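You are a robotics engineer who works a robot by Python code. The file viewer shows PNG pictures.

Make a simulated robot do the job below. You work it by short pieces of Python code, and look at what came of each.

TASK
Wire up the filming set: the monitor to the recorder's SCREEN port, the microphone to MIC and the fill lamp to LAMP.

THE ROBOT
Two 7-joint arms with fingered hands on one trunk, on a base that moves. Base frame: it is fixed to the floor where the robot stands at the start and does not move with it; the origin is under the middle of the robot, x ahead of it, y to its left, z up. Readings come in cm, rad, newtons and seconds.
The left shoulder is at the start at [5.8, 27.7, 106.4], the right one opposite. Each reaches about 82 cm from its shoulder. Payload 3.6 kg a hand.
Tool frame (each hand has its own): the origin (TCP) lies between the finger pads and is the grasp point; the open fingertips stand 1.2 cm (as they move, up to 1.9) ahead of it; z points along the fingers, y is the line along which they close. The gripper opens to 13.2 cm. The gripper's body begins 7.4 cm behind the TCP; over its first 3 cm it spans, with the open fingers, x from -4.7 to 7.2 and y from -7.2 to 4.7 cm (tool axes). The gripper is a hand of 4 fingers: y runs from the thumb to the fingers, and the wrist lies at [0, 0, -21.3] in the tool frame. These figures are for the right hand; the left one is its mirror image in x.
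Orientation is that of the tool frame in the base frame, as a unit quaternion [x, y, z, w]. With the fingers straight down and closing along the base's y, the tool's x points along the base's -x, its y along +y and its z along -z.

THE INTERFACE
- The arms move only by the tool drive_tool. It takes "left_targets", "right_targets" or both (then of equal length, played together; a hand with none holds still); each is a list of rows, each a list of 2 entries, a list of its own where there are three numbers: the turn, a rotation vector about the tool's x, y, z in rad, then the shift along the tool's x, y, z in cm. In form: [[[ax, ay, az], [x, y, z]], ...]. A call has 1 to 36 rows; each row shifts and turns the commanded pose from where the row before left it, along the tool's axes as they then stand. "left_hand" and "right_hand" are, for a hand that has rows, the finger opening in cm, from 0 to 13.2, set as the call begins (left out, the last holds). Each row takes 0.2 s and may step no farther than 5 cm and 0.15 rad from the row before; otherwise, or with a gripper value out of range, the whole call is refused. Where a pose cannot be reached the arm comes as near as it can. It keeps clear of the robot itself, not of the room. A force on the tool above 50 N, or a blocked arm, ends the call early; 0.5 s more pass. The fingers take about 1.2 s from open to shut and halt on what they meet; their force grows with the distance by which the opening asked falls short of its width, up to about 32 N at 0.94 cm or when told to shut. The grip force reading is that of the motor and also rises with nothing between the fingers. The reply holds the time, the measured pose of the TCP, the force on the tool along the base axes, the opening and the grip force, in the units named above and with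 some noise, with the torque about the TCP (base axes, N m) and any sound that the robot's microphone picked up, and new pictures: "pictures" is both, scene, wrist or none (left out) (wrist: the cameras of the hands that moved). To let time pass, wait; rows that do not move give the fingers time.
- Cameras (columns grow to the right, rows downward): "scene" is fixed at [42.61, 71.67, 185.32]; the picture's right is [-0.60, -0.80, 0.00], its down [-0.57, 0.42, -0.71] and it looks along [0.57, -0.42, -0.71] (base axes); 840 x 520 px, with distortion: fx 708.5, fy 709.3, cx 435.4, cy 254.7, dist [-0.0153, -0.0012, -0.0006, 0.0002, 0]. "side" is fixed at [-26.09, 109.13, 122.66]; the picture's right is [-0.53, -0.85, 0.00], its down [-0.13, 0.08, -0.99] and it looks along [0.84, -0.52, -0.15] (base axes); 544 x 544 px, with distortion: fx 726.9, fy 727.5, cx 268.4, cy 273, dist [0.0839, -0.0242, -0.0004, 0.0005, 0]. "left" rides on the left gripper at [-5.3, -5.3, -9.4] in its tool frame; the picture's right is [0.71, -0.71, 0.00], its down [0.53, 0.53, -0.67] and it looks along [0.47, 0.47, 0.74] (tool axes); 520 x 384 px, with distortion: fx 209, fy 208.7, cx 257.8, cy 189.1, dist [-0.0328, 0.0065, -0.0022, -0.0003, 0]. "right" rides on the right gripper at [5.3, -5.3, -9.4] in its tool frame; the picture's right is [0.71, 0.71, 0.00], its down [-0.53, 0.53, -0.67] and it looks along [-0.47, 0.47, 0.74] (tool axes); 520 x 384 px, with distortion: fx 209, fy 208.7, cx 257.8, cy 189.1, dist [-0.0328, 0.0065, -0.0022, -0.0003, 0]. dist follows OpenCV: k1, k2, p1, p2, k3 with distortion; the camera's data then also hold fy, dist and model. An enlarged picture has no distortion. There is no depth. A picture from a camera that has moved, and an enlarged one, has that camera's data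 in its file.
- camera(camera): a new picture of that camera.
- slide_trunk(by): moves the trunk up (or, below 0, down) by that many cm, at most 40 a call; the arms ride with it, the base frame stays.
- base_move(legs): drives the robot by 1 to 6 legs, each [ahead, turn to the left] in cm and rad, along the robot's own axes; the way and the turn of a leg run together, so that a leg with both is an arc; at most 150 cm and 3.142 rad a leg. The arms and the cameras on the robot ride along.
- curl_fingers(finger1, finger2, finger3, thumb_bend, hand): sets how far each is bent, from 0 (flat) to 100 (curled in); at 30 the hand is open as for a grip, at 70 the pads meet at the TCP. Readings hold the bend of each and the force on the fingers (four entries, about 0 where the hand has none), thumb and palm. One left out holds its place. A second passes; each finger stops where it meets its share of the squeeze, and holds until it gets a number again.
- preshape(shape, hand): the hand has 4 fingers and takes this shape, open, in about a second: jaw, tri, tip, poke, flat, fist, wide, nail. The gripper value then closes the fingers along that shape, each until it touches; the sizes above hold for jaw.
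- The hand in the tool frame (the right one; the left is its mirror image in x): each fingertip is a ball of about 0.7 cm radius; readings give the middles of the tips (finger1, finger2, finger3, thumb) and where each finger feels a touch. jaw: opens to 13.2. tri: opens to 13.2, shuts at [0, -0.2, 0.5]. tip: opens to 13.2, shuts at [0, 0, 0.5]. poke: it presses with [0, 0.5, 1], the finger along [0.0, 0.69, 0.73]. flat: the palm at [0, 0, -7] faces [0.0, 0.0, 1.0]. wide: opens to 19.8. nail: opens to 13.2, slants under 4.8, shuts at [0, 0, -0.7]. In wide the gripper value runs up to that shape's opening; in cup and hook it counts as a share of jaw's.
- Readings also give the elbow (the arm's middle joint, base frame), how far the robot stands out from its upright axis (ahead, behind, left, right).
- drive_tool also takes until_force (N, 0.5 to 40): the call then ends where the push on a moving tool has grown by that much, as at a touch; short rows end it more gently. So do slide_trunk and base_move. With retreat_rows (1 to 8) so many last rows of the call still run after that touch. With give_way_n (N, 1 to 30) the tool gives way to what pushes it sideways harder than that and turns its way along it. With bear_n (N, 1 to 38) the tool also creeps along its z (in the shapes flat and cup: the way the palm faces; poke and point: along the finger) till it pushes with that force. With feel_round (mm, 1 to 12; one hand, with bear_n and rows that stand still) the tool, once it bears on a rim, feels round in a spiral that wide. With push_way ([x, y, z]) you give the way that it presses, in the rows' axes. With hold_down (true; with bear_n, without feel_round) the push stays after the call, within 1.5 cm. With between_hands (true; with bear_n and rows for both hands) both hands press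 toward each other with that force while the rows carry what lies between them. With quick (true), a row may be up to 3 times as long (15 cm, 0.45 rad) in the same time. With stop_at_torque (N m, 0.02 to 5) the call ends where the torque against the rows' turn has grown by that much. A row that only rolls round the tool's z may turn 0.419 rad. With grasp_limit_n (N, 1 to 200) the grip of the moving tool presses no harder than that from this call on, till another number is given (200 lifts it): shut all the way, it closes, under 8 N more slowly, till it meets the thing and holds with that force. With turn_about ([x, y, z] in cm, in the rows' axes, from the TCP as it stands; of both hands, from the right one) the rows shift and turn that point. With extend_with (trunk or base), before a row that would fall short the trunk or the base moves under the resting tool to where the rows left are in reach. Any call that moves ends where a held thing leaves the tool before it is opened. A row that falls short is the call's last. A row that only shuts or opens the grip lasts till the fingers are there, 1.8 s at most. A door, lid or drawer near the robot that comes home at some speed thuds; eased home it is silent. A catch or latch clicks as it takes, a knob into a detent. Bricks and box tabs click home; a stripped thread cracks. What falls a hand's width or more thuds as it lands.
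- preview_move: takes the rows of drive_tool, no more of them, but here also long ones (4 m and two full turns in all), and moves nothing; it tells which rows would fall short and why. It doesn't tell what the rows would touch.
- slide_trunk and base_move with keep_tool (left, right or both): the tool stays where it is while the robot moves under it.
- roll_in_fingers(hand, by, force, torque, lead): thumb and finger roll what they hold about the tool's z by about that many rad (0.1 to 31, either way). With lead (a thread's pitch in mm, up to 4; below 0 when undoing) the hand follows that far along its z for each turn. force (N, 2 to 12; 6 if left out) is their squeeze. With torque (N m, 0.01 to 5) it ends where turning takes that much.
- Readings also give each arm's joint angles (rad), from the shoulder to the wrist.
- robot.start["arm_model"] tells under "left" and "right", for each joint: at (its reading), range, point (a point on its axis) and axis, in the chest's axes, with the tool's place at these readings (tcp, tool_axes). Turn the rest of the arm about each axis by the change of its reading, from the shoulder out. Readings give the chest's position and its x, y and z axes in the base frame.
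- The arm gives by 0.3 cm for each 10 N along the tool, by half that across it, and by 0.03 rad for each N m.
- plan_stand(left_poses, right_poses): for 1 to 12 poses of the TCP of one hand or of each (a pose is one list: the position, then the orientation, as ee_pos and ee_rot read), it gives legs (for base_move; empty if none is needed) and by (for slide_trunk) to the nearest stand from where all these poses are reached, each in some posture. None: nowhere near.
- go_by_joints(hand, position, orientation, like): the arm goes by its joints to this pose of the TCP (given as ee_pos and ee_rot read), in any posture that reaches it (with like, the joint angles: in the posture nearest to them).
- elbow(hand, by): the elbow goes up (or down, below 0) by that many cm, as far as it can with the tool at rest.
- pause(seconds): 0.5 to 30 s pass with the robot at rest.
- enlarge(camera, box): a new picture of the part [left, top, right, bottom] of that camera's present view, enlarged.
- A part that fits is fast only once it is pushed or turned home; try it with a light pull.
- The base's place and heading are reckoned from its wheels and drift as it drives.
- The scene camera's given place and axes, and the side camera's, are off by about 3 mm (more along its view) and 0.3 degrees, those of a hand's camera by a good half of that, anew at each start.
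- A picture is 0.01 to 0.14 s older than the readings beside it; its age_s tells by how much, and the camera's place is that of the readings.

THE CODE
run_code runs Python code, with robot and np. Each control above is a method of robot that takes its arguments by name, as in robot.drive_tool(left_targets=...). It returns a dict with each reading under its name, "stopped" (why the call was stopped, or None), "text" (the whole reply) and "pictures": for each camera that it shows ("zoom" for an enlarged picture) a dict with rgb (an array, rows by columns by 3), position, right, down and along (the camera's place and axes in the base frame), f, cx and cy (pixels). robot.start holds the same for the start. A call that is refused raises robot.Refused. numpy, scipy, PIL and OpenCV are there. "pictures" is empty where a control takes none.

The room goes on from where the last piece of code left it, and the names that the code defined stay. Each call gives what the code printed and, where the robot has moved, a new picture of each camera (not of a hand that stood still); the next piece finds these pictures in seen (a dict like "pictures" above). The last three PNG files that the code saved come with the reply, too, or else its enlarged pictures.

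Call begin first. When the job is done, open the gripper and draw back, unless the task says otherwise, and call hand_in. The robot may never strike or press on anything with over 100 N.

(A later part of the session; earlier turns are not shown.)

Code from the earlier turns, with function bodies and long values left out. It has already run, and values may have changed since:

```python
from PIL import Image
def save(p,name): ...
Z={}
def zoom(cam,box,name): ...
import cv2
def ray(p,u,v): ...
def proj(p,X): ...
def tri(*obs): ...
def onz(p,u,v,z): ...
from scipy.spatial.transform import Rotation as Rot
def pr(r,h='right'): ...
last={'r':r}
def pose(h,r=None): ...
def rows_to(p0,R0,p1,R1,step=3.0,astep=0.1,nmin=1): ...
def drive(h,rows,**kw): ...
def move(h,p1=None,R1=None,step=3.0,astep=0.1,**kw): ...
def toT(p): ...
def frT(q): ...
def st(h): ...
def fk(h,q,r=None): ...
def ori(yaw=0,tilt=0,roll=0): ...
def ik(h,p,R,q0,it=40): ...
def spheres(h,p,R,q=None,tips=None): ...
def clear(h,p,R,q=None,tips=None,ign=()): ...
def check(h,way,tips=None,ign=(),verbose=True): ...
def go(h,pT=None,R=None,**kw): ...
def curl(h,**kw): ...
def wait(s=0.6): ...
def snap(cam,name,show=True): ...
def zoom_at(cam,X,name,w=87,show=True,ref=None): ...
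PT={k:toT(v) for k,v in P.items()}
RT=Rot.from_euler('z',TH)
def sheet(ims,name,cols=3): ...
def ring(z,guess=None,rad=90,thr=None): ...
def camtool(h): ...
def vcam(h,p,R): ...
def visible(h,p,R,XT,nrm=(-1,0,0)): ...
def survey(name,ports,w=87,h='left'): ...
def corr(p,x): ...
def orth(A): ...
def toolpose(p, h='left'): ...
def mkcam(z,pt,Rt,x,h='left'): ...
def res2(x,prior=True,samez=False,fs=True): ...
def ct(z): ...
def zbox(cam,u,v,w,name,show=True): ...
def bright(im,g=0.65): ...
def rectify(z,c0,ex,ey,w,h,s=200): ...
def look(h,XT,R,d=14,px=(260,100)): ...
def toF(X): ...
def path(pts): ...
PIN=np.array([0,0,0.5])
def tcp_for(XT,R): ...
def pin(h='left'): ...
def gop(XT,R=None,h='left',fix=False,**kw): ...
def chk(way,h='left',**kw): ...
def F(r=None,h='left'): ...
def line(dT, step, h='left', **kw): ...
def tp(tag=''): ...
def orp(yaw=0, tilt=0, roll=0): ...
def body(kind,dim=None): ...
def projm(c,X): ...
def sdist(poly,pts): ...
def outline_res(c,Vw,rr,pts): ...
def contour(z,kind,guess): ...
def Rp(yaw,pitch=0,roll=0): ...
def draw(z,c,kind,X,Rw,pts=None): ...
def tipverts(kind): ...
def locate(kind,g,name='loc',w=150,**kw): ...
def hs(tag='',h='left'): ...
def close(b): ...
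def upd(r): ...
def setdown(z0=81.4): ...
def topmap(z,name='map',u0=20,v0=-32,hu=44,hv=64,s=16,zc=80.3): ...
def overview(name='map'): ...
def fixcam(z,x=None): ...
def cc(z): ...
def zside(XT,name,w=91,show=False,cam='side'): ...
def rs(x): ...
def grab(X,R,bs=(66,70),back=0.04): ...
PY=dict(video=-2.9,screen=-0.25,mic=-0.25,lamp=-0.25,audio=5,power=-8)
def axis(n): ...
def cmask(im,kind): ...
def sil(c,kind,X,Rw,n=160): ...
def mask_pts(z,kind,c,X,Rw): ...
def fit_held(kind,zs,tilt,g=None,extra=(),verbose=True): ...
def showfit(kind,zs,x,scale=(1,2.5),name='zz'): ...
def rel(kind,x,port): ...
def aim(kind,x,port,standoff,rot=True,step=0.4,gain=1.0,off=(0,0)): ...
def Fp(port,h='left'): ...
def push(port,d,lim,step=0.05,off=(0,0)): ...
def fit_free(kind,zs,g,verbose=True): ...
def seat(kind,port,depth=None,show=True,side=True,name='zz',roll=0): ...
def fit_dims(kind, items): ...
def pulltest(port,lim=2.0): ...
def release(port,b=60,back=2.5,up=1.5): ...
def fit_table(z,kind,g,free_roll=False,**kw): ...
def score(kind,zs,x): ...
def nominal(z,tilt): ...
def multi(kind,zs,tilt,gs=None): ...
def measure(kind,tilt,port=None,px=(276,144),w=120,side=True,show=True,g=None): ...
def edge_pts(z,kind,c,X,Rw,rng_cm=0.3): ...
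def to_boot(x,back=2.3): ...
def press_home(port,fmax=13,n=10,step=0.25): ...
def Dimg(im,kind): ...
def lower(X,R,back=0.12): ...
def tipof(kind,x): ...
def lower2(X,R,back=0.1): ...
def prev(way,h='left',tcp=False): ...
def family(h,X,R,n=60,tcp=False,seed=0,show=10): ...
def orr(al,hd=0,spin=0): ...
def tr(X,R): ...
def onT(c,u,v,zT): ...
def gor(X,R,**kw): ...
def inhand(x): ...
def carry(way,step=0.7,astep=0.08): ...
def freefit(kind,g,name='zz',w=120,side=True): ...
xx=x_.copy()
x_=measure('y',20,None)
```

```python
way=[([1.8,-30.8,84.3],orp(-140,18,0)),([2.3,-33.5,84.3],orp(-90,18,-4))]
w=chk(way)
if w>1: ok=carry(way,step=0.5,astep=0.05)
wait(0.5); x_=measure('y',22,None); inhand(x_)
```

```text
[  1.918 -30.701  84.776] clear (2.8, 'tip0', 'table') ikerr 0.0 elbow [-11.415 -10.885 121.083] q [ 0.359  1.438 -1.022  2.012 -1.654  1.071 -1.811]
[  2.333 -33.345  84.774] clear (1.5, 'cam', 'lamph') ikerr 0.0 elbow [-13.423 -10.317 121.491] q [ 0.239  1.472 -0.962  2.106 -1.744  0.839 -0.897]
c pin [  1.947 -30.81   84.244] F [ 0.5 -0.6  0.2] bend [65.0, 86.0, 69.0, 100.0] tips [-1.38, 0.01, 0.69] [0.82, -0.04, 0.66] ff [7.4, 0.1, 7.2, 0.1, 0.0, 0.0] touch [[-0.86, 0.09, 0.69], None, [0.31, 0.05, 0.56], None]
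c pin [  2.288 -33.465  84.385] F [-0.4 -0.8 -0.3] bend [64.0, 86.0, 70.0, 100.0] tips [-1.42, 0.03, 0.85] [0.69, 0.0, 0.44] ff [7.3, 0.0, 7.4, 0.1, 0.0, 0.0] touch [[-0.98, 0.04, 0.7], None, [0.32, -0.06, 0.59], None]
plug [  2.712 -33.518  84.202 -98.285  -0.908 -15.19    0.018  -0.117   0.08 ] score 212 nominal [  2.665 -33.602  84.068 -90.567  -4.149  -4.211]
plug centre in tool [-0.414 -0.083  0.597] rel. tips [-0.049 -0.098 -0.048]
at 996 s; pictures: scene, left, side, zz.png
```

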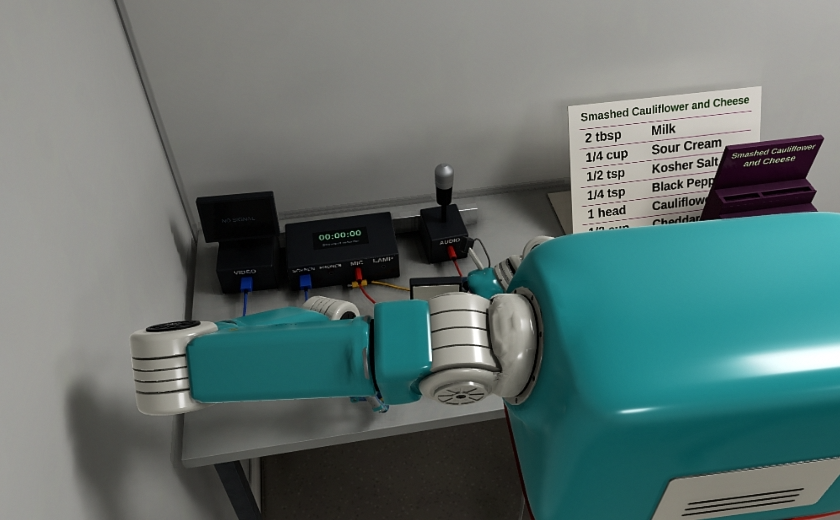

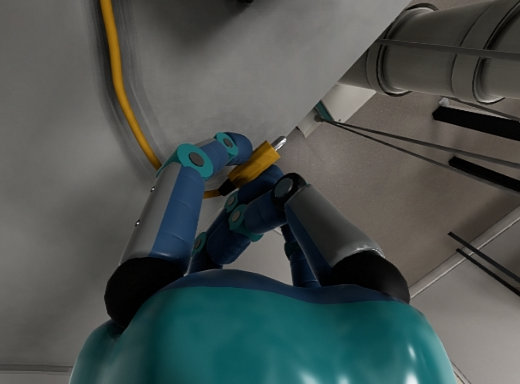

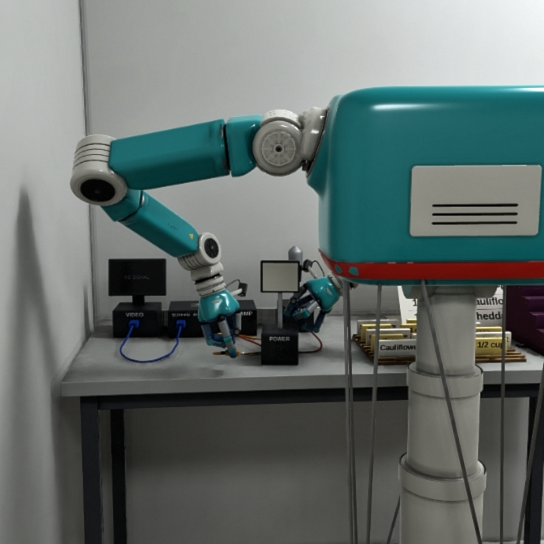

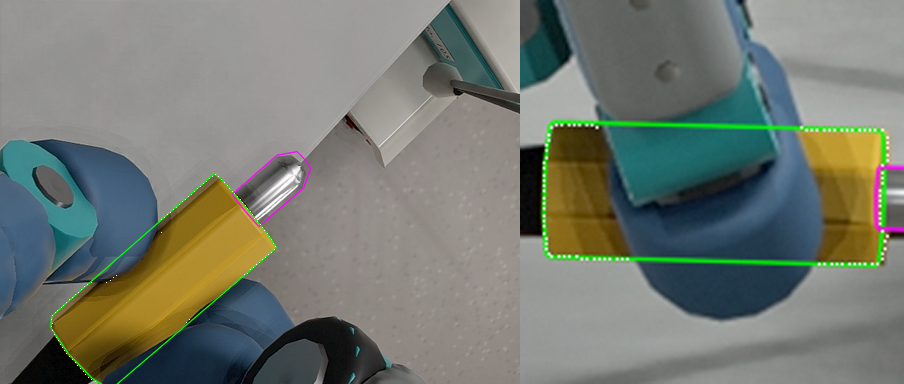

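```python
way=[([2.0,-38.5,84.3],orp(-45,18,-11)),([2.2,-43.2,84.1],orp(0,18,-18))]
w=chk(way)
if w>1: ok=carry(way,step=0.5,astep=0.05)
wait(0.5); st('left'); x_=measure('y',18,'power'); inhand(x_)
```

```text
[  1.955 -38.327  84.767] clear (1.7, 'cam', 'lamph') ikerr 0.0 elbow [-15.476 -10.62  118.219] q [ 0.083  1.378 -0.846  2.248 -2.104  0.801  0.165]
[  2.045 -43.053  84.552] clear (2.3, 'kn3', 'lampb') ikerr 0.0 elbow [-21.481 -14.015 109.427] q [-0.179  1.061 -0.638  2.371 -2.622  1.03   1.08 ]
c pin [  1.941 -38.615  84.304] F [ 0.2  0.5 -0.4] bend [64.0, 86.0, 70.0, 100.0] tips [-1.42, 0.03, 0.85] [0.69, 0.0, 0.44] ff [7.6, 0.0, 7.2, 0.0, 0.1, 0.0] touch [[-0.98, 0.21, 0.72], None, [0.26, -0.12, 0.6], None]
c pin [  2.138 -43.139  84.117] F [ 0.4 -0.6 -0.4] bend [64.0, 86.0, 70.0, 100.0] tips [-1.42, 0.03, 0.85] [0.69, 0.0, 0.44] ff [7.7, 0.1, 7.2, 0.0, 0.0, 0.0] touch [[-1.07, 0.1, 0.64], None, [0.29, -0.1, 0.63], None]
left T [  1.963 -42.992  84.57 ] elbow [-21.845 -14.26  109.32 ] F [ 0.617  0.547 -0.3  ] q [-0.188  1.063 -0.625  2.375 -2.611  1.031  1.066]
plug [  2.247 -42.795  83.899  -6.352  11.69  -29.452  -0.014  -0.058  -0.019] score 200 nominal [  2.179 -42.932  83.753  -0.232  -0.249 -17.937]
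tip rel. port (along,left,up) [-2.324  0.305  0.424] yaw,pitch,roll rel [  0.448  11.69  -29.452]
plug centre in tool [-0.401 -0.082  0.673] rel. tips [-0.036 -0.097  0.028]
at 1006 s; pictures: scene, left, side, zz.png
```

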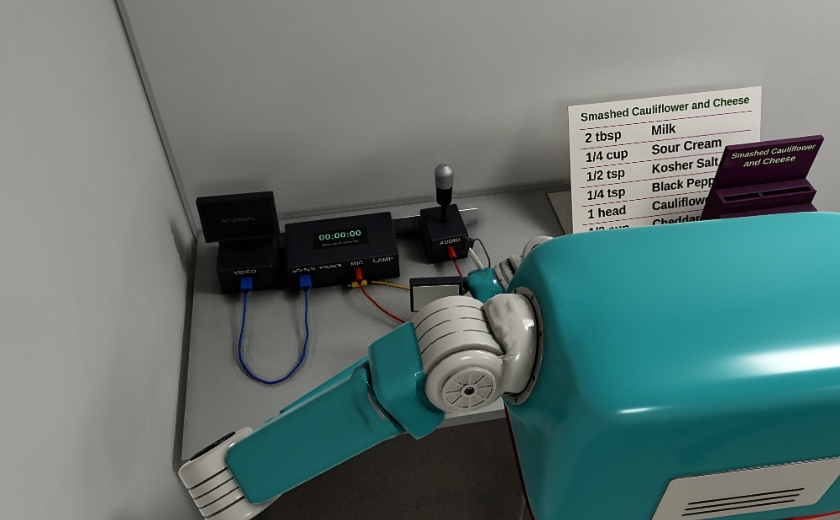

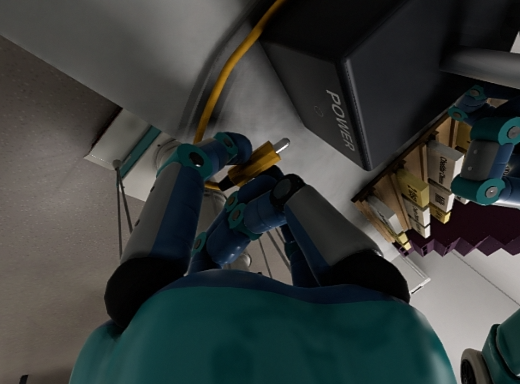

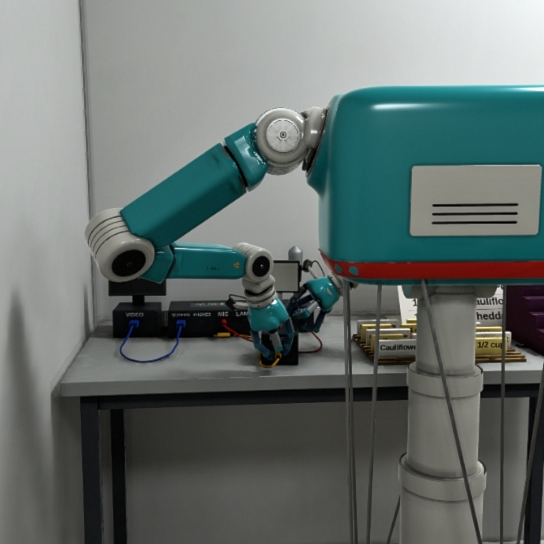

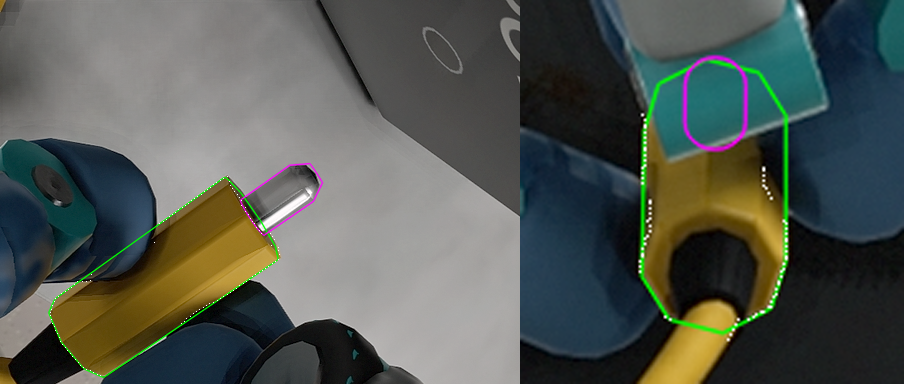

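```python
line([0,0,-0.5],0.1,h='right',until_force=2.0)
p,R=pose('right'); dn=R.inv().apply([0,0,-1])
r=upd(robot.drive_tool(right_targets=[[[0,0,0],[0,0,0]]]*8,bear_n=16,push_way=list(map(float,dn)),hold_down=True)); print(r['text'][:400])
r=wait(0.5); st('right'); print(F(h='right'),r['right_finger forces'],r['right_bend']); hs('left')
x_=measure('y',18,'power',g=x_); inhand(x_)
z=zoom_at('left',frT(PT['power']),'pz',w=87,show=False); c=cc(z); b=ring(z,proj(c,frT(PT['power'])),rad=70)
im=rectify(z,PT['power'],-Rp(PY['power']).apply([0,1,0]),(0,0,-1),4,4,s=96); im=np.ascontiguousarray(bright(im,0.6)); cv2.drawMarker(im,(192,192),(0,255,0),0,12,1); Image.fromarray(im).save('pz.png')
```

```text
t: 1010.1
left_ee_pos: [95.65, 29.21, 84.59]
left_ee_rot: [-0.525, 0.822, -0.212, -0.052]
left_contact_force: [1.4, 0.8, 0.5]
left_mean force: [0.81, -0.21, -0.03]
left_ft_torque: [0.01, 0.01, 0.01]
left_grip_width: 3.84
left_grasp_force: 7.4
left_shape: fingers
left_bend: [64.0, 86.0, 70.0, 100.0]
left_finger forces: [7.5, 0.0, 7.1, 0.0, 0.0, 0.1]
left_fingertips: [[-1.42, 0.03, 0.85], [-0.03, -0
right T [ 15.41  -46.082  87.68 ] elbow [  1.661 -87.412 108.71 ] F [-0.161 -3.804 17.   ] q [ 0.979 -0.138 -1.262  0.84  -1.381  0.524 -1.038]
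[-0.52  -3.788 17.2  ] [0.0, 0.1, 0.0, 0.0, 16.7, 0.0] [77.0, 77.0, 76.0, 90.0]
left pin [  2.071 -43.31   84.148] F [0.7 0.4 0. ] bend [64.0, 86.0, 70.0, 100.0] tips [-1.42, 0.03, 0.85] [0.69, 0.0, 0.44] ff [7.6, 0.0, 7.1, 0.1, 0.1, 0.1] touch [[-1.05, 0.1, 0.79], None, [0.24, -0.14, 0.57], None]
plug [  2.146 -42.873  83.946  -6.215  12.3   -31.195  -0.009  -0.012  -0.018] score 229 nominal [  2.061 -43.003  83.755  -0.217  -0.065 -17.906]
tip rel. port (along,left,up) [-2.421  0.22   0.496] yaw,pitch,roll rel [  0.585  12.3   -31.195]
plug centre in tool [-0.425 -0.119  0.627] rel. tips [-0.06  -0.134 -0.018]
at 1011 s; pictures: scene, right, side, zz.png, pz.png
```

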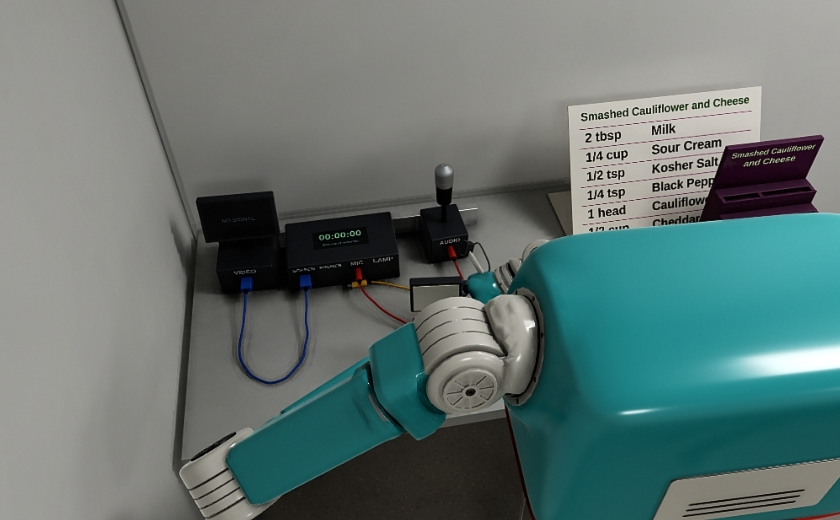

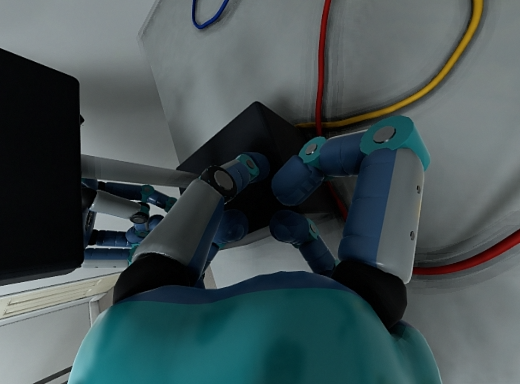

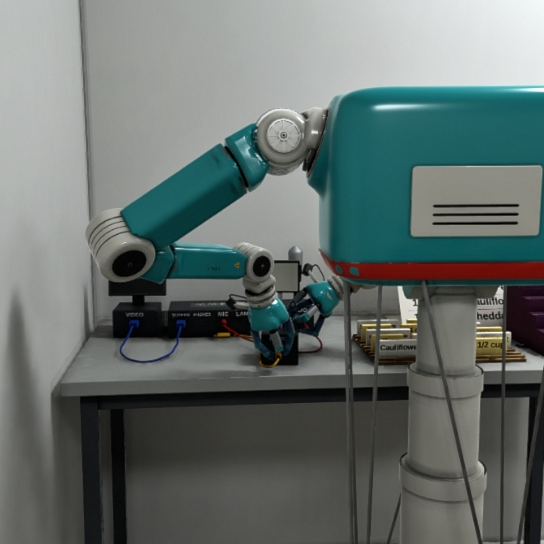

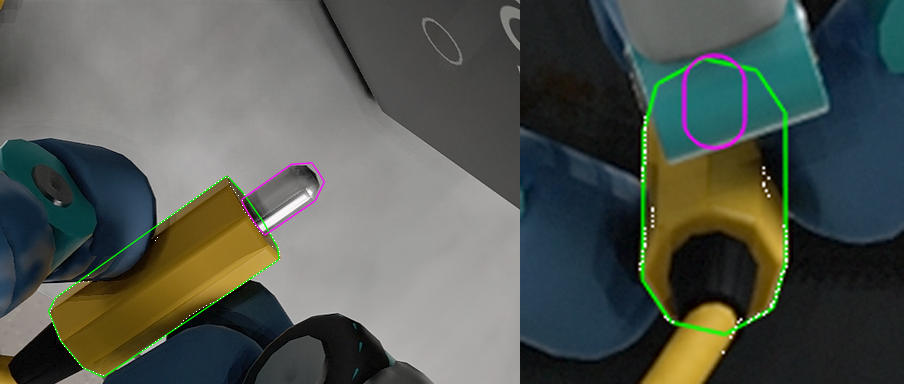

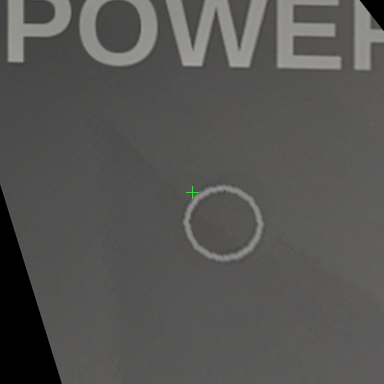

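```python
def aim2(kind,x,port,standoff,pitch=0,step=0.4,off=(0,0),rot=True):
    Rc=Rp(*x[3:6]); Rd=Rp(PY[port],pitch,x[5]); dR=Rd*Rc.inv() if rot else Rot.identity()
    t=tipof(kind,x); td=PT[port]+Rp(PY[port]).apply([-standoff,off[0],off[1]])
    p,R=pose('left'); pT=toT(p); p1=td+dR.apply(pT-t); R1=RT*dR*RT.inv()*R
    rows=rows_to(p,R,frT(p1),R1,step,0.03); r=drive('left',rows,until_force=3.0); wait(0.6)
    x2=x[:6].copy(); e=(dR*Rc).as_euler('ZYX',degrees=True); x2[:3]=td+dR.apply(x[:3]-t); x2[3:]=e[0],-e[1],e[2]; return x2
g=aim2('y',x_,'power',0.4,pitch=7); hs('aim'); print(F(h='right'))
x_=measure('y',13,'power',g=g); inhand(x_)
p,R=pose('left'); check('left',[(toT(p)+axis('power')*1.0+[0,0,0.3],R)])
```

```text
aim pin [  4.358 -43.513  83.894] F [ 0.  -0.2 -0.1] bend [64.0, 86.0, 70.0, 100.0] tips [-1.42, 0.03, 0.85] [0.69, 0.0, 0.44] ff [7.0, 0.0, 7.1, 0.0, 0.1, 0.1] touch [[-1.08, 0.07, 0.72], None, [0.38, 0.08, 0.56], None]
[ 0.652 -0.732 16.62 ]
plug [  4.368 -43.214  83.618  -4.522   5.67  -28.649  -0.014  -0.052  -0.018] score 200 nominal [  4.322 -43.293  83.535   0.859  -0.412 -17.105]
tip rel. port (along,left,up) [-0.132  0.218 -0.111] yaw,pitch,roll rel [  2.278   5.67  -28.649]
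plug centre in tool [-0.372 -0.032  0.734] rel. tips [-0.007 -0.047  0.089]
[  5.239 -43.489  84.66 ] clear (0.5, 'tip0', 'lampb') ikerr 0.0 elbow [-17.184 -14.929 108.766] q [-0.001  1.038 -0.651  2.273 -2.415  1.129  1.033]
at 1014 s; pictures: scene, left, side, zz.png
```

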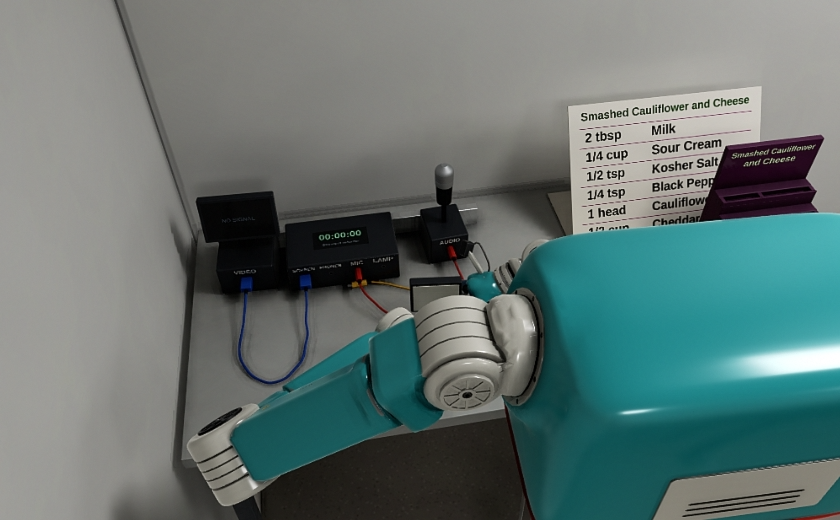

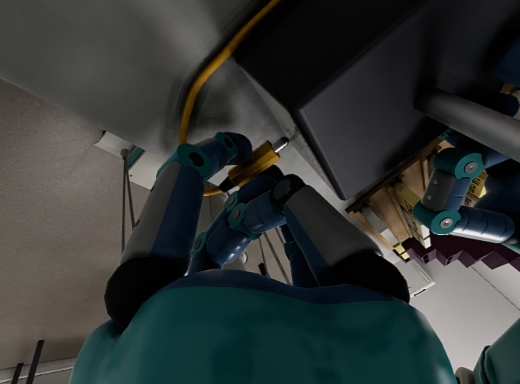

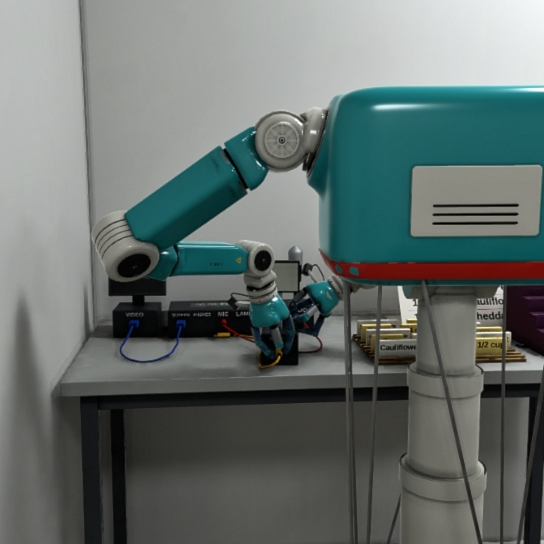

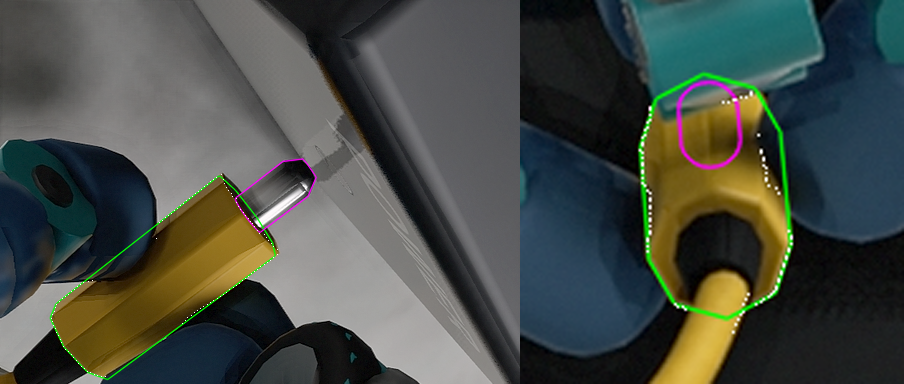

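```python
g=aim2('y',x_,'power',0.25,pitch=5.5,step=0.15)
for k in range(4):
    x_=measure('y',13,'power',g=g); e=Rp(PY['power']).inv().apply(tipof('y',x_)-PT['power'])
    if abs(e[1])<0.06 and abs(e[2])<0.06: break
    d=Rp(PY['power']).apply([0 if e[0]<-0.1 else -0.1,-e[1]*0.8,-e[2]*0.8]); line(d,0.05); wait(0.5); g=x_[:6].copy(); g[:3]+=d
hs('aim'); inhand(x_)
```

```text
plug [  4.094 -43.304  83.719  -6.309   5.613 -29.017  -0.005   0.015  -0.01 ] score 203 nominal [  4.011 -43.372  83.567  -1.442  -0.793 -17.014]
tip rel. port (along,left,up) [-0.391  0.02  -0.013] yaw,pitch,roll rel [  0.491   5.613 -29.017]
aim pin [  3.987 -43.58   83.963] F [ 0.   0.1 -0.1] bend [64.0, 86.0, 70.0, 100.0] tips [-1.42, 0.03, 0.85] [0.69, 0.0, 0.44] ff [7.1, 0.0, 7.0, 0.0, 0.0, 0.0] touch [[-1.05, 0.0, 0.66], None, [0.21, 0.03, 0.56], None]
plug centre in tool [-0.405 -0.093  0.655] rel. tips [-0.04  -0.108  0.01 ]
at 1016 s; pictures: scene, side, zz.png
```

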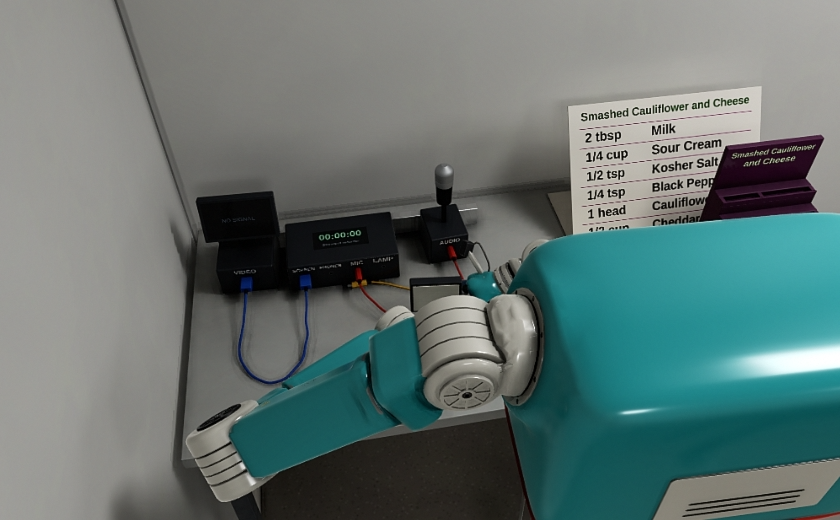

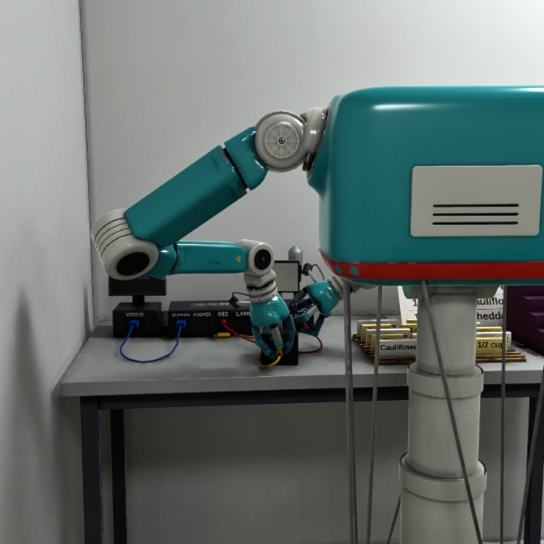

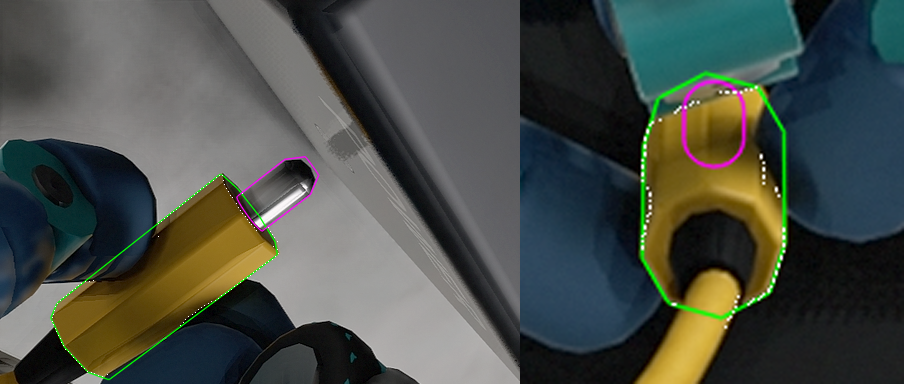

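```python
p0=pin(); push('power',0.7,2.5); hs('in'); print(F(h='right'))
g=x_[:6].copy(); g[:3]+=pin()-p0
x_=measure('y',13,'power',g=g); inhand(x_)
```

```text
STOPPED: stopped in row 14 (left hand): the force on the tool changed by as much as was asked; the comma
moved [ 0.588  0.026 -0.19 ] F [0.  0.  0.3] ff 7.1 7.1 []
in pin [  4.574 -43.624  83.773] F [0.  0.  0.3] bend [64.0, 86.0, 70.0, 100.0] tips [-1.42, 0.03, 0.85] [0.69, 0.0, 0.44] ff [7.1, 0.1, 7.1, 0.0, 0.0, 0.1] touch [[-0.97, -0.01, 0.69], None, [0.33, 0.01, 0.64], None]
[ 0.487 -0.784 15.69 ]
plug [  4.653 -43.367  83.702  -6.613   6.207 -28.746  -0.011   0.049  -0.046] score 198 nominal [  4.569 -43.402  83.511  -1.432  -0.839 -16.99 ]
tip rel. port (along,left,up) [ 0.169  0.01  -0.004] yaw,pitch,roll rel [  0.187   6.207 -28.746]
plug centre in tool [-0.405 -0.089  0.65 ] rel. tips [-0.04  -0.104  0.005]
at 1020 s; pictures: scene, left, side, zz.png
```

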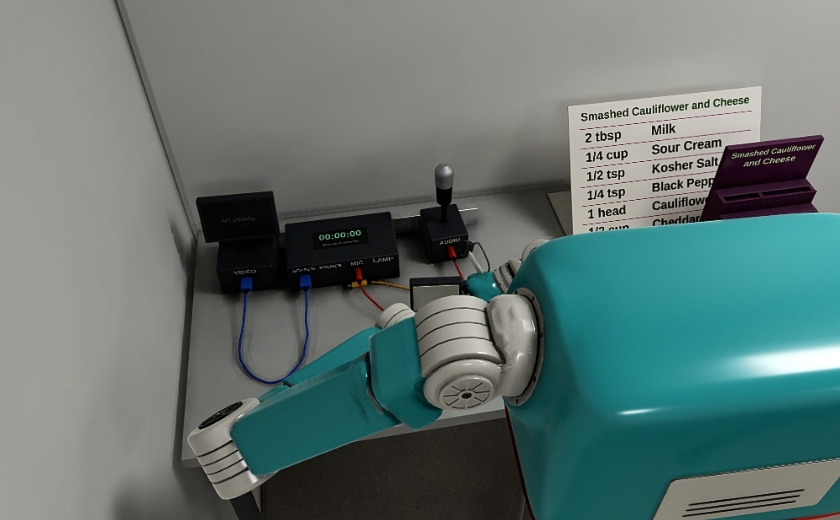

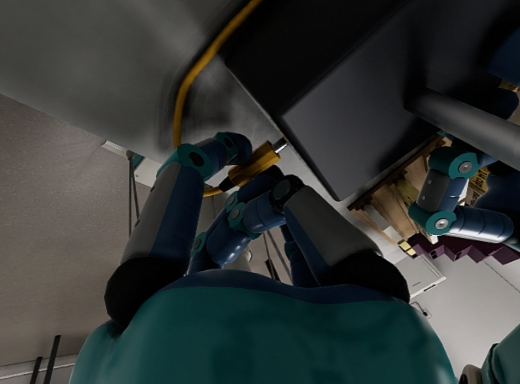

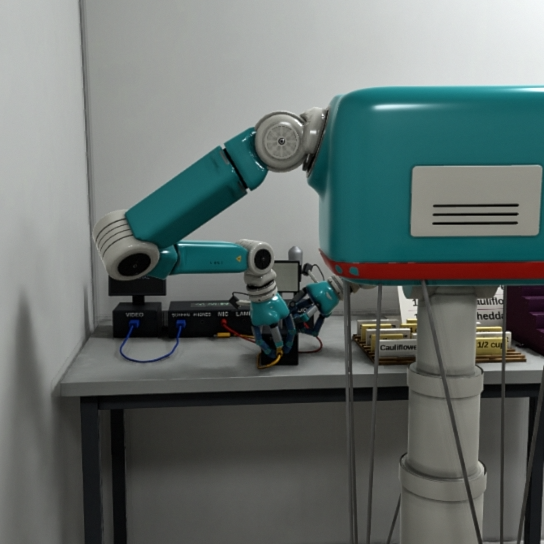

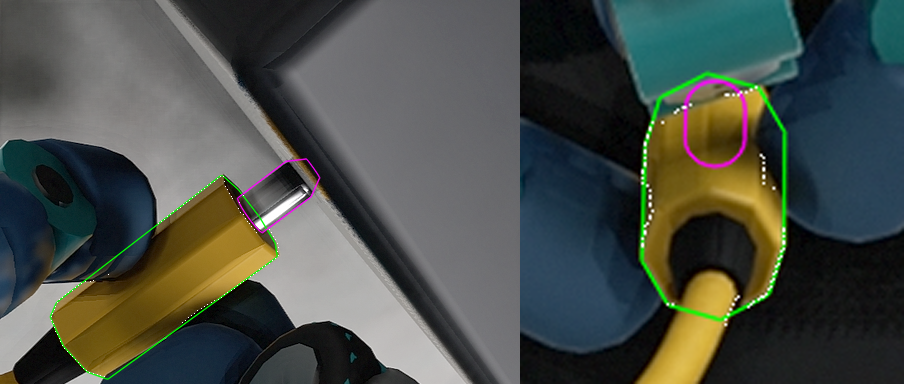

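```python
p0=pin()
for k,up in enumerate((0.05,0.1,0.08,0.0,0.0)):
    f=Fp('power')
    r=line(Rp(PY['power']).apply([0.15,np.clip(f[1]*0.03,-0.03,0.03),up+np.clip(f[2]*0.02,-0.04,0.04)]),0.05,until_force=5.0); wait(0.5); hs(k); print('   port F',np.round(Fp('power'),1),'right',np.round(F(h='right'),1))
    if Fp('power')[0]<-5 or last['r']['left_finger forces'][4]>0.6: break
g=x_[:6].copy(); g[:3]+=pin()-p0; g[4]=2
x_=measure('y',13,'power',g=g); inhand(x_)
```

```text
0 pin [  4.717 -43.662  84.002] F [-3.2  0.3 -0.3] bend [64.0, 86.0, 70.0, 100.0] tips [-1.42, 0.03, 0.85] [0.69, 0.0, 0.44] ff [7.1, 0.1, 7.4, 0.0, 0.0, 0.1] touch [[-1.06, -0.06, 0.66], None, [0.31, 0.0, 0.57], None]
   port F [-3.2 -0.1 -0.3] right [ 1.4 -0.8 16.7]
1 pin [  4.823 -43.629  84.102] F [-4.2  0.3 -0.6] bend [64.0, 86.0, 70.0, 100.0] tips [-1.42, 0.03, 0.85] [0.69, 0.0, 0.44] ff [7.2, 0.1, 7.1, 0.0, 0.1, 0.1] touch [[-0.97, 0.05, 0.73], None, [0.26, -0.03, 0.67], None]
   port F [-4.2 -0.2 -0.6] right [ 1.5 -0.9 15.6]
2 pin [  4.841 -43.687  84.162] F [-5.   0.9 -0.8] bend [64.0, 86.0, 70.0, 100.0] tips [-1.42, 0.03, 0.85] [0.69, 0.0, 0.44] ff [7.4, 0.0, 7.1, 0.0, 0.0, 0.0] touch [[-1.0, 0.07, 0.67], None, [0.28, 0.01, 0.53], None]
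   port F [-5.   0.3 -0.8] right [ 1.7 -0.3 15.5]
plug [  4.886 -43.373  83.89   -7.599   1.412 -27.678  -0.024  -0.061  -0.053] score 206 nominal [  4.903 -43.499  83.751  -1.452  -1.071 -16.941]
tip rel. port (along,left,up) [ 0.414 -0.01  -0.021] yaw,pitch,roll rel [ -0.799   1.412 -27.678]
plug centre in tool [-0.401  0.035  0.688] rel. tips [-0.036  0.02   0.043]
at 1025 s; pictures: scene, side, zz.png
```

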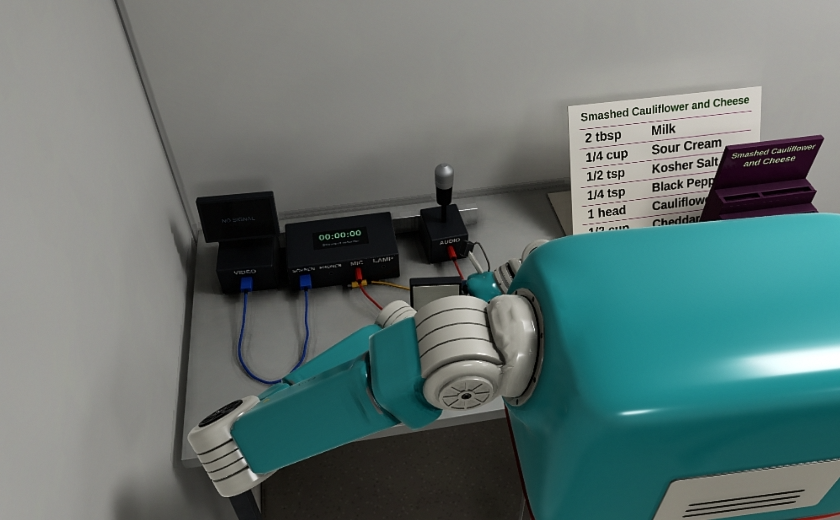

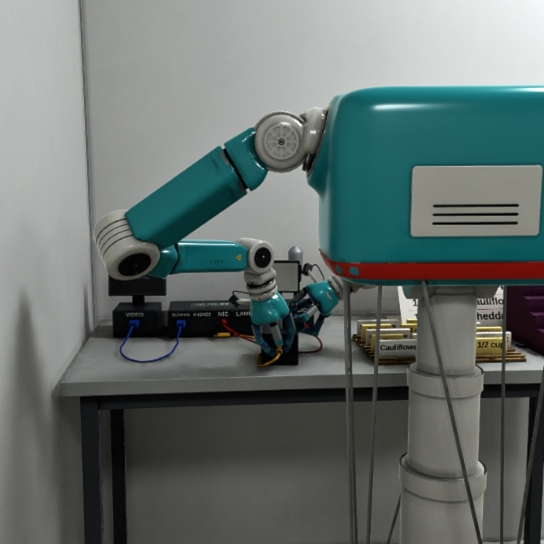

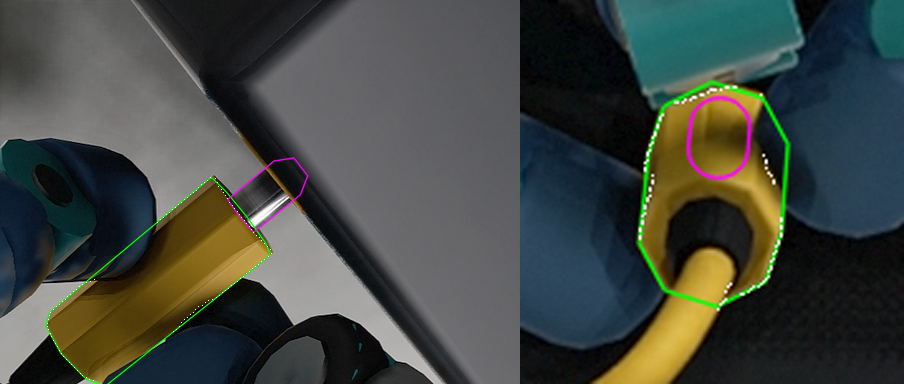

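```python
close(74)
p0=pin()
for k in range(3):
    f=Fp('power')
    r=line(Rp(PY['power']).apply([0.16,np.clip(f[1]*0.03,-0.03,0.03),np.clip(f[2]*0.02,-0.04,0.04)]),0.08,until_force=6.0); wait(0.5); hs(k); print('   port F',np.round(Fp('power'),1),'right',np.round(F(h='right'),1))
    if Fp('power')[0]<-7 or last['r']['left_finger forces'][4]>0.6: break
g=x_[:6].copy(); g[:3]+=(pin()-p0)*0.5
x_=measure('y',13,'power',g=g); inhand(x_)
```

```text
74 pin [  4.878 -43.69   84.172] F [-4.4  0.7 -0.4] bend [65.0, 86.0, 70.0, 100.0] tips [-1.43, 0.01, 0.67] [0.7, 0.05, 0.44] ff [7.8, 0.0, 7.5, 0.1, 0.1, 0.1] touch [[-1.04, 0.0, 0.6], None, [0.28, -0.03, 0.53], None]
0 pin [  4.997 -43.662  84.102] F [-5.9  0.6 -0.6] bend [65.0, 86.0, 70.0, 100.0] tips [-1.43, 0.01, 0.67] [0.7, 0.05, 0.44] ff [8.0, 0.0, 8.1, 0.0, 0.2, 0.0] touch [[-0.98, 0.01, 0.6], None, [0.33, 0.04, 0.5], None]
   port F [-6.  -0.1 -0.6] right [ 1.9 -1.3 15.8]
1 pin [  5.065 -43.727  84.062] F [-7.8  0.4 -0.5] bend [65.0, 86.0, 70.0, 100.0] tips [-1.43, 0.01, 0.67] [0.7, 0.05, 0.44] ff [8.0, 0.1, 8.5, 0.0, 0.1, 0.0] touch [[-0.97, -0.05, 0.58], None, [0.28, 0.02, 0.43], None]
   port F [-7.8 -0.6 -0.5] right [ 1.9 -1.2 15.9]
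plug [  5.053 -43.35   83.873  -8.827   1.123 -28.427  -0.021  -0.089  -0.032] score 200 nominal [  5.126 -43.513  83.753  -1.397  -1.149 -16.911]
tip rel. port (along,left,up) [ 0.577 -0.02  -0.05 ] yaw,pitch,roll rel [ -2.027   1.123 -28.427]
plug centre in tool [-0.409  0.101  0.582] rel. tips [-0.044  0.071  0.027]
at 1028 s; pictures: scene, side, zz.png
```

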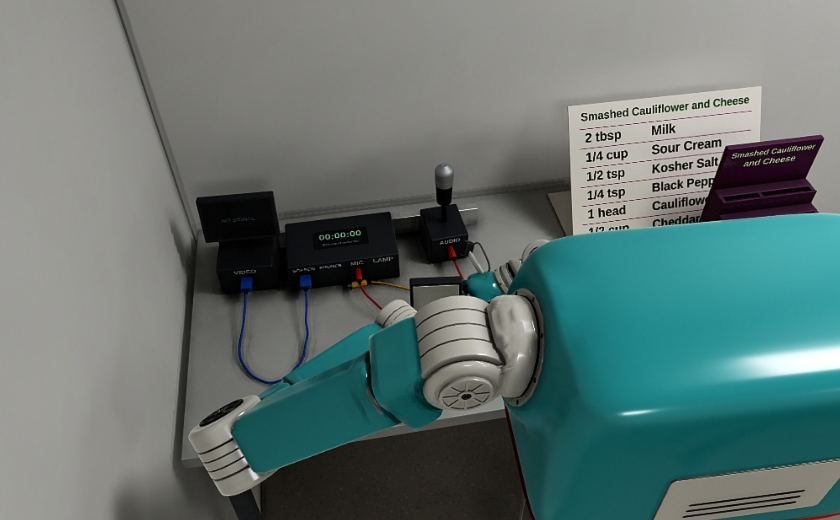

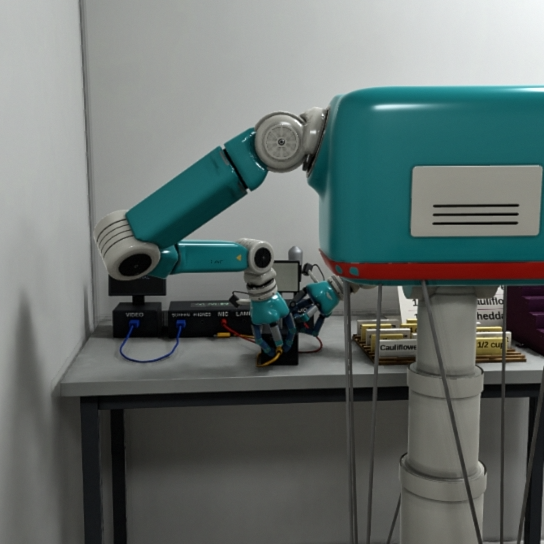

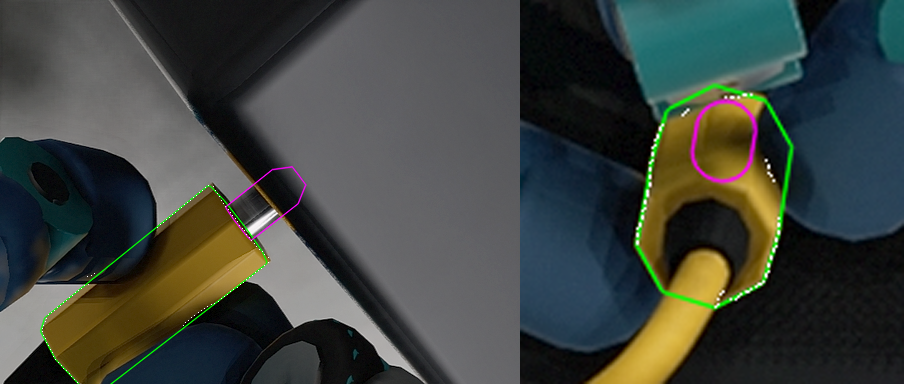

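```python
p0=pin()
for k in range(3):
    f=Fp('power')
    r=line(Rp(PY['power']).apply([0.14,np.clip(f[1]*0.03,-0.03,0.03),np.clip(f[2]*0.02,-0.04,0.04)]),0.07,until_force=6.0); wait(0.5); hs(k); print('   port F',np.round(Fp('power'),1),'right',np.round(F(h='right'),1))
    if Fp('power')[0]<-10 or last['r']['left_finger forces'][4]>0.6: break
g=x_[:6].copy(); g[:3]+=(pin()-p0)*0.5
x_=measure('y',13,'power',g=g); inhand(x_)
```

```text
0 pin [  5.063 -43.638  83.972] F [-8.9  0.9 -0.5] bend [65.0, 86.0, 70.0, 100.0] tips [-1.43, 0.01, 0.67] [0.7, 0.05, 0.44] ff [8.2, 0.0, 8.9, 0.0, 0.0, 0.1] touch [[-0.98, -0.01, 0.56], None, [0.35, 0.0, 0.46], None]
   port F [-9.  -0.1 -0.5] right [ 2.  -0.7 15.6]
1 pin [  5.139 -43.677  84.142] F [-9.8  0.2 -0.8] bend [65.0, 86.0, 70.0, 100.0] tips [-1.43, 0.01, 0.67] [0.7, 0.05, 0.44] ff [8.2, 0.0, 9.1, 0.0, 0.1, 0.1] touch [[-0.99, 0.02, 0.63], None, [0.25, 0.01, 0.48], None]
   port F [-9.8 -1.  -0.8] right [ 2.4 -0.2 14.4]
2 pin [  5.526 -43.746  84.132] F [-5.8  0.8  0.3] bend [66.0, 86.0, 71.0, 100.0] tips [-1.19, 0.02, 0.66] [0.6, -0.02, 0.28] ff [6.8, 0.0, 7.2, 0.1, 0.1, 0.1] touch [[-0.96, -0.02, 0.6], None, [0.32, 0.05, 0.42], None]
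   port F [-5.9  0.2  0.3] right [ 1.7 -0.5 14.9]
plug [  5.168 -43.285  83.986 -10.547  -1.478  13.852   0.009  -0.034   0.062] score 150 nominal [  5.526 -43.482  83.974  -1.361  -1.069 -16.885]
tip rel. port (along,left,up) [ 0.679 -0.015 -0.049] yaw,pitch,roll rel [-3.747 -1.478 13.852]
plug centre in tool [-0.423  0.32   0.435] rel. tips [-0.128  0.32  -0.035]
at 1033 s; pictures: scene, left, side, zz.png
```

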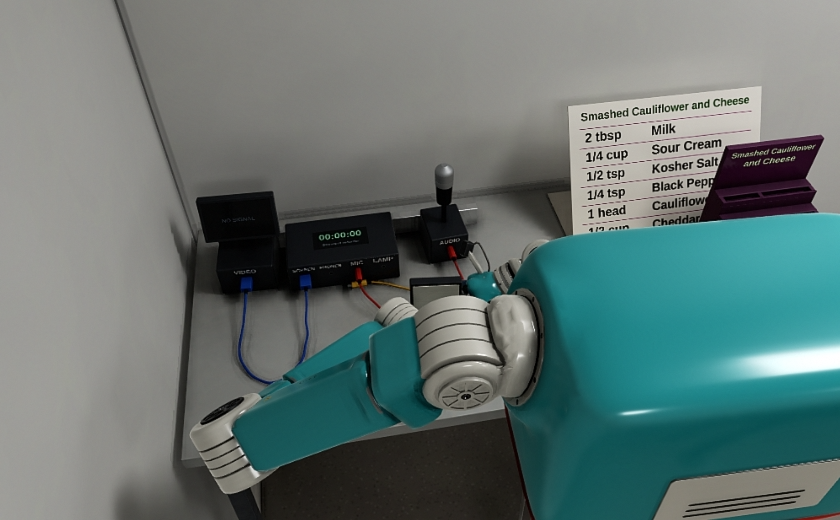

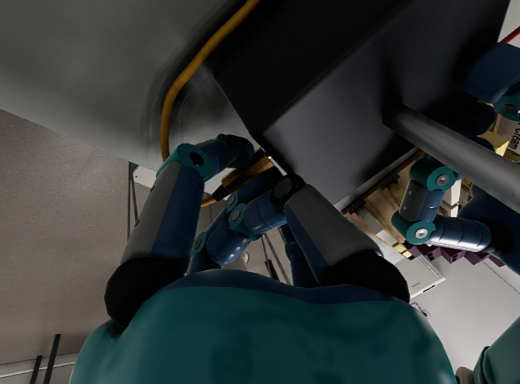

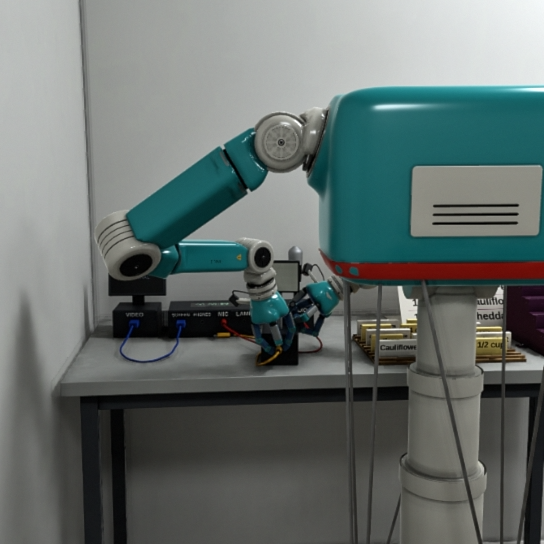

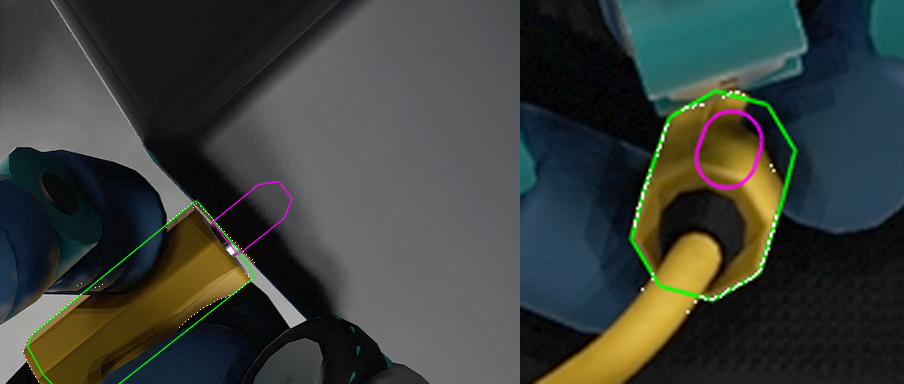

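```python
push('power',-0.22,20); close(68); close(65); close(61); wait(0.5)
line(-axis('power')*0.8,0.2); wait(0.5)
X=PT['power']-axis('power')*4.0; R=orp(PY['power'],12,-14)
chk([(X,R)]); gop(X,R,step=0.25,astep=0.025); wait(0.6); hs('back')
x_=freefit('y',np.r_[x_[:5],-28]); rel('y',x_,'power'); print(F(h='right'))
```

```text
moved [-0.029 -0.009  0.011] F [-2.9 -0.6 -0.9] ff 6.8 6.8 []
68 pin [  5.532 -43.71   84.002] F [-1.5  2.4 -1.1] bend [68.0, 86.0, 67.0, 100.0] tips [-0.96, 0.04, 0.6] [1.26, 0.02, 0.49] ff [4.6, 0.0, 0.9, 0.0, 0.0, 0.0] touch [[-0.74, -0.06, 0.44], None, [0.66, 0.02, 0.43], None]
65 pin [  5.539 -43.81   84.153] F [-0.5  1.  -0.2] bend [65.0, 86.0, 65.0, 100.0] tips [-1.47, -0.04, 0.59] [1.53, 0.04, 0.56] ff [0.9, 0.0, 0.1, 0.0, 0.0, 0.0] touch [[-0.96, -0.02, 0.53], None, None, None]
61 pin [  5.529 -43.837  84.152] F [-0.   0.5 -0.1] bend [61.0, 86.0, 61.0, 100.0] tips [-2.03, -0.04, 0.54] [2.08, 0.1, 0.41] ff [0.0, 0.0, 0.1, 0.0, 0.1, 0.1] touch None
[  2.842 -43.034  84.446] clear (1.1, 'kn3', 'lampb') ikerr 0.0 elbow [-17.308 -14.191 109.821] q [-0.011  1.083 -0.697  2.32  -2.425  1.146  0.941]
back pin [  2.972 -43.219  84.046] F [-0.1  0.2  0.3] bend [61.0, 86.0, 61.0, 100.0] tips [-2.03, -0.04, 0.54] [2.08, 0.1, 0.41] ff [0.1, 0.0, 0.0, 0.0, 0.1, 0.0] touch None
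plug [  4.992 -43.466  83.915  -5.361   2.149 -31.47    0.02   -0.015   0.05 ] [160, 111]
plug [  4.99  -43.466  83.915  -5.355   2.156 -31.479   0.022  -0.015   0.049] [160, 111]
pin rel plug [-2.004 -0.067  0.227]
tip rel. port (along,left,up) [0.527 0.006 0.036] yaw,pitch,roll rel [  1.445   2.156 -31.479]
[ 1.073 -1.628 16.34 ]
at 1043 s; pictures: scene, left, side, zz.png
```

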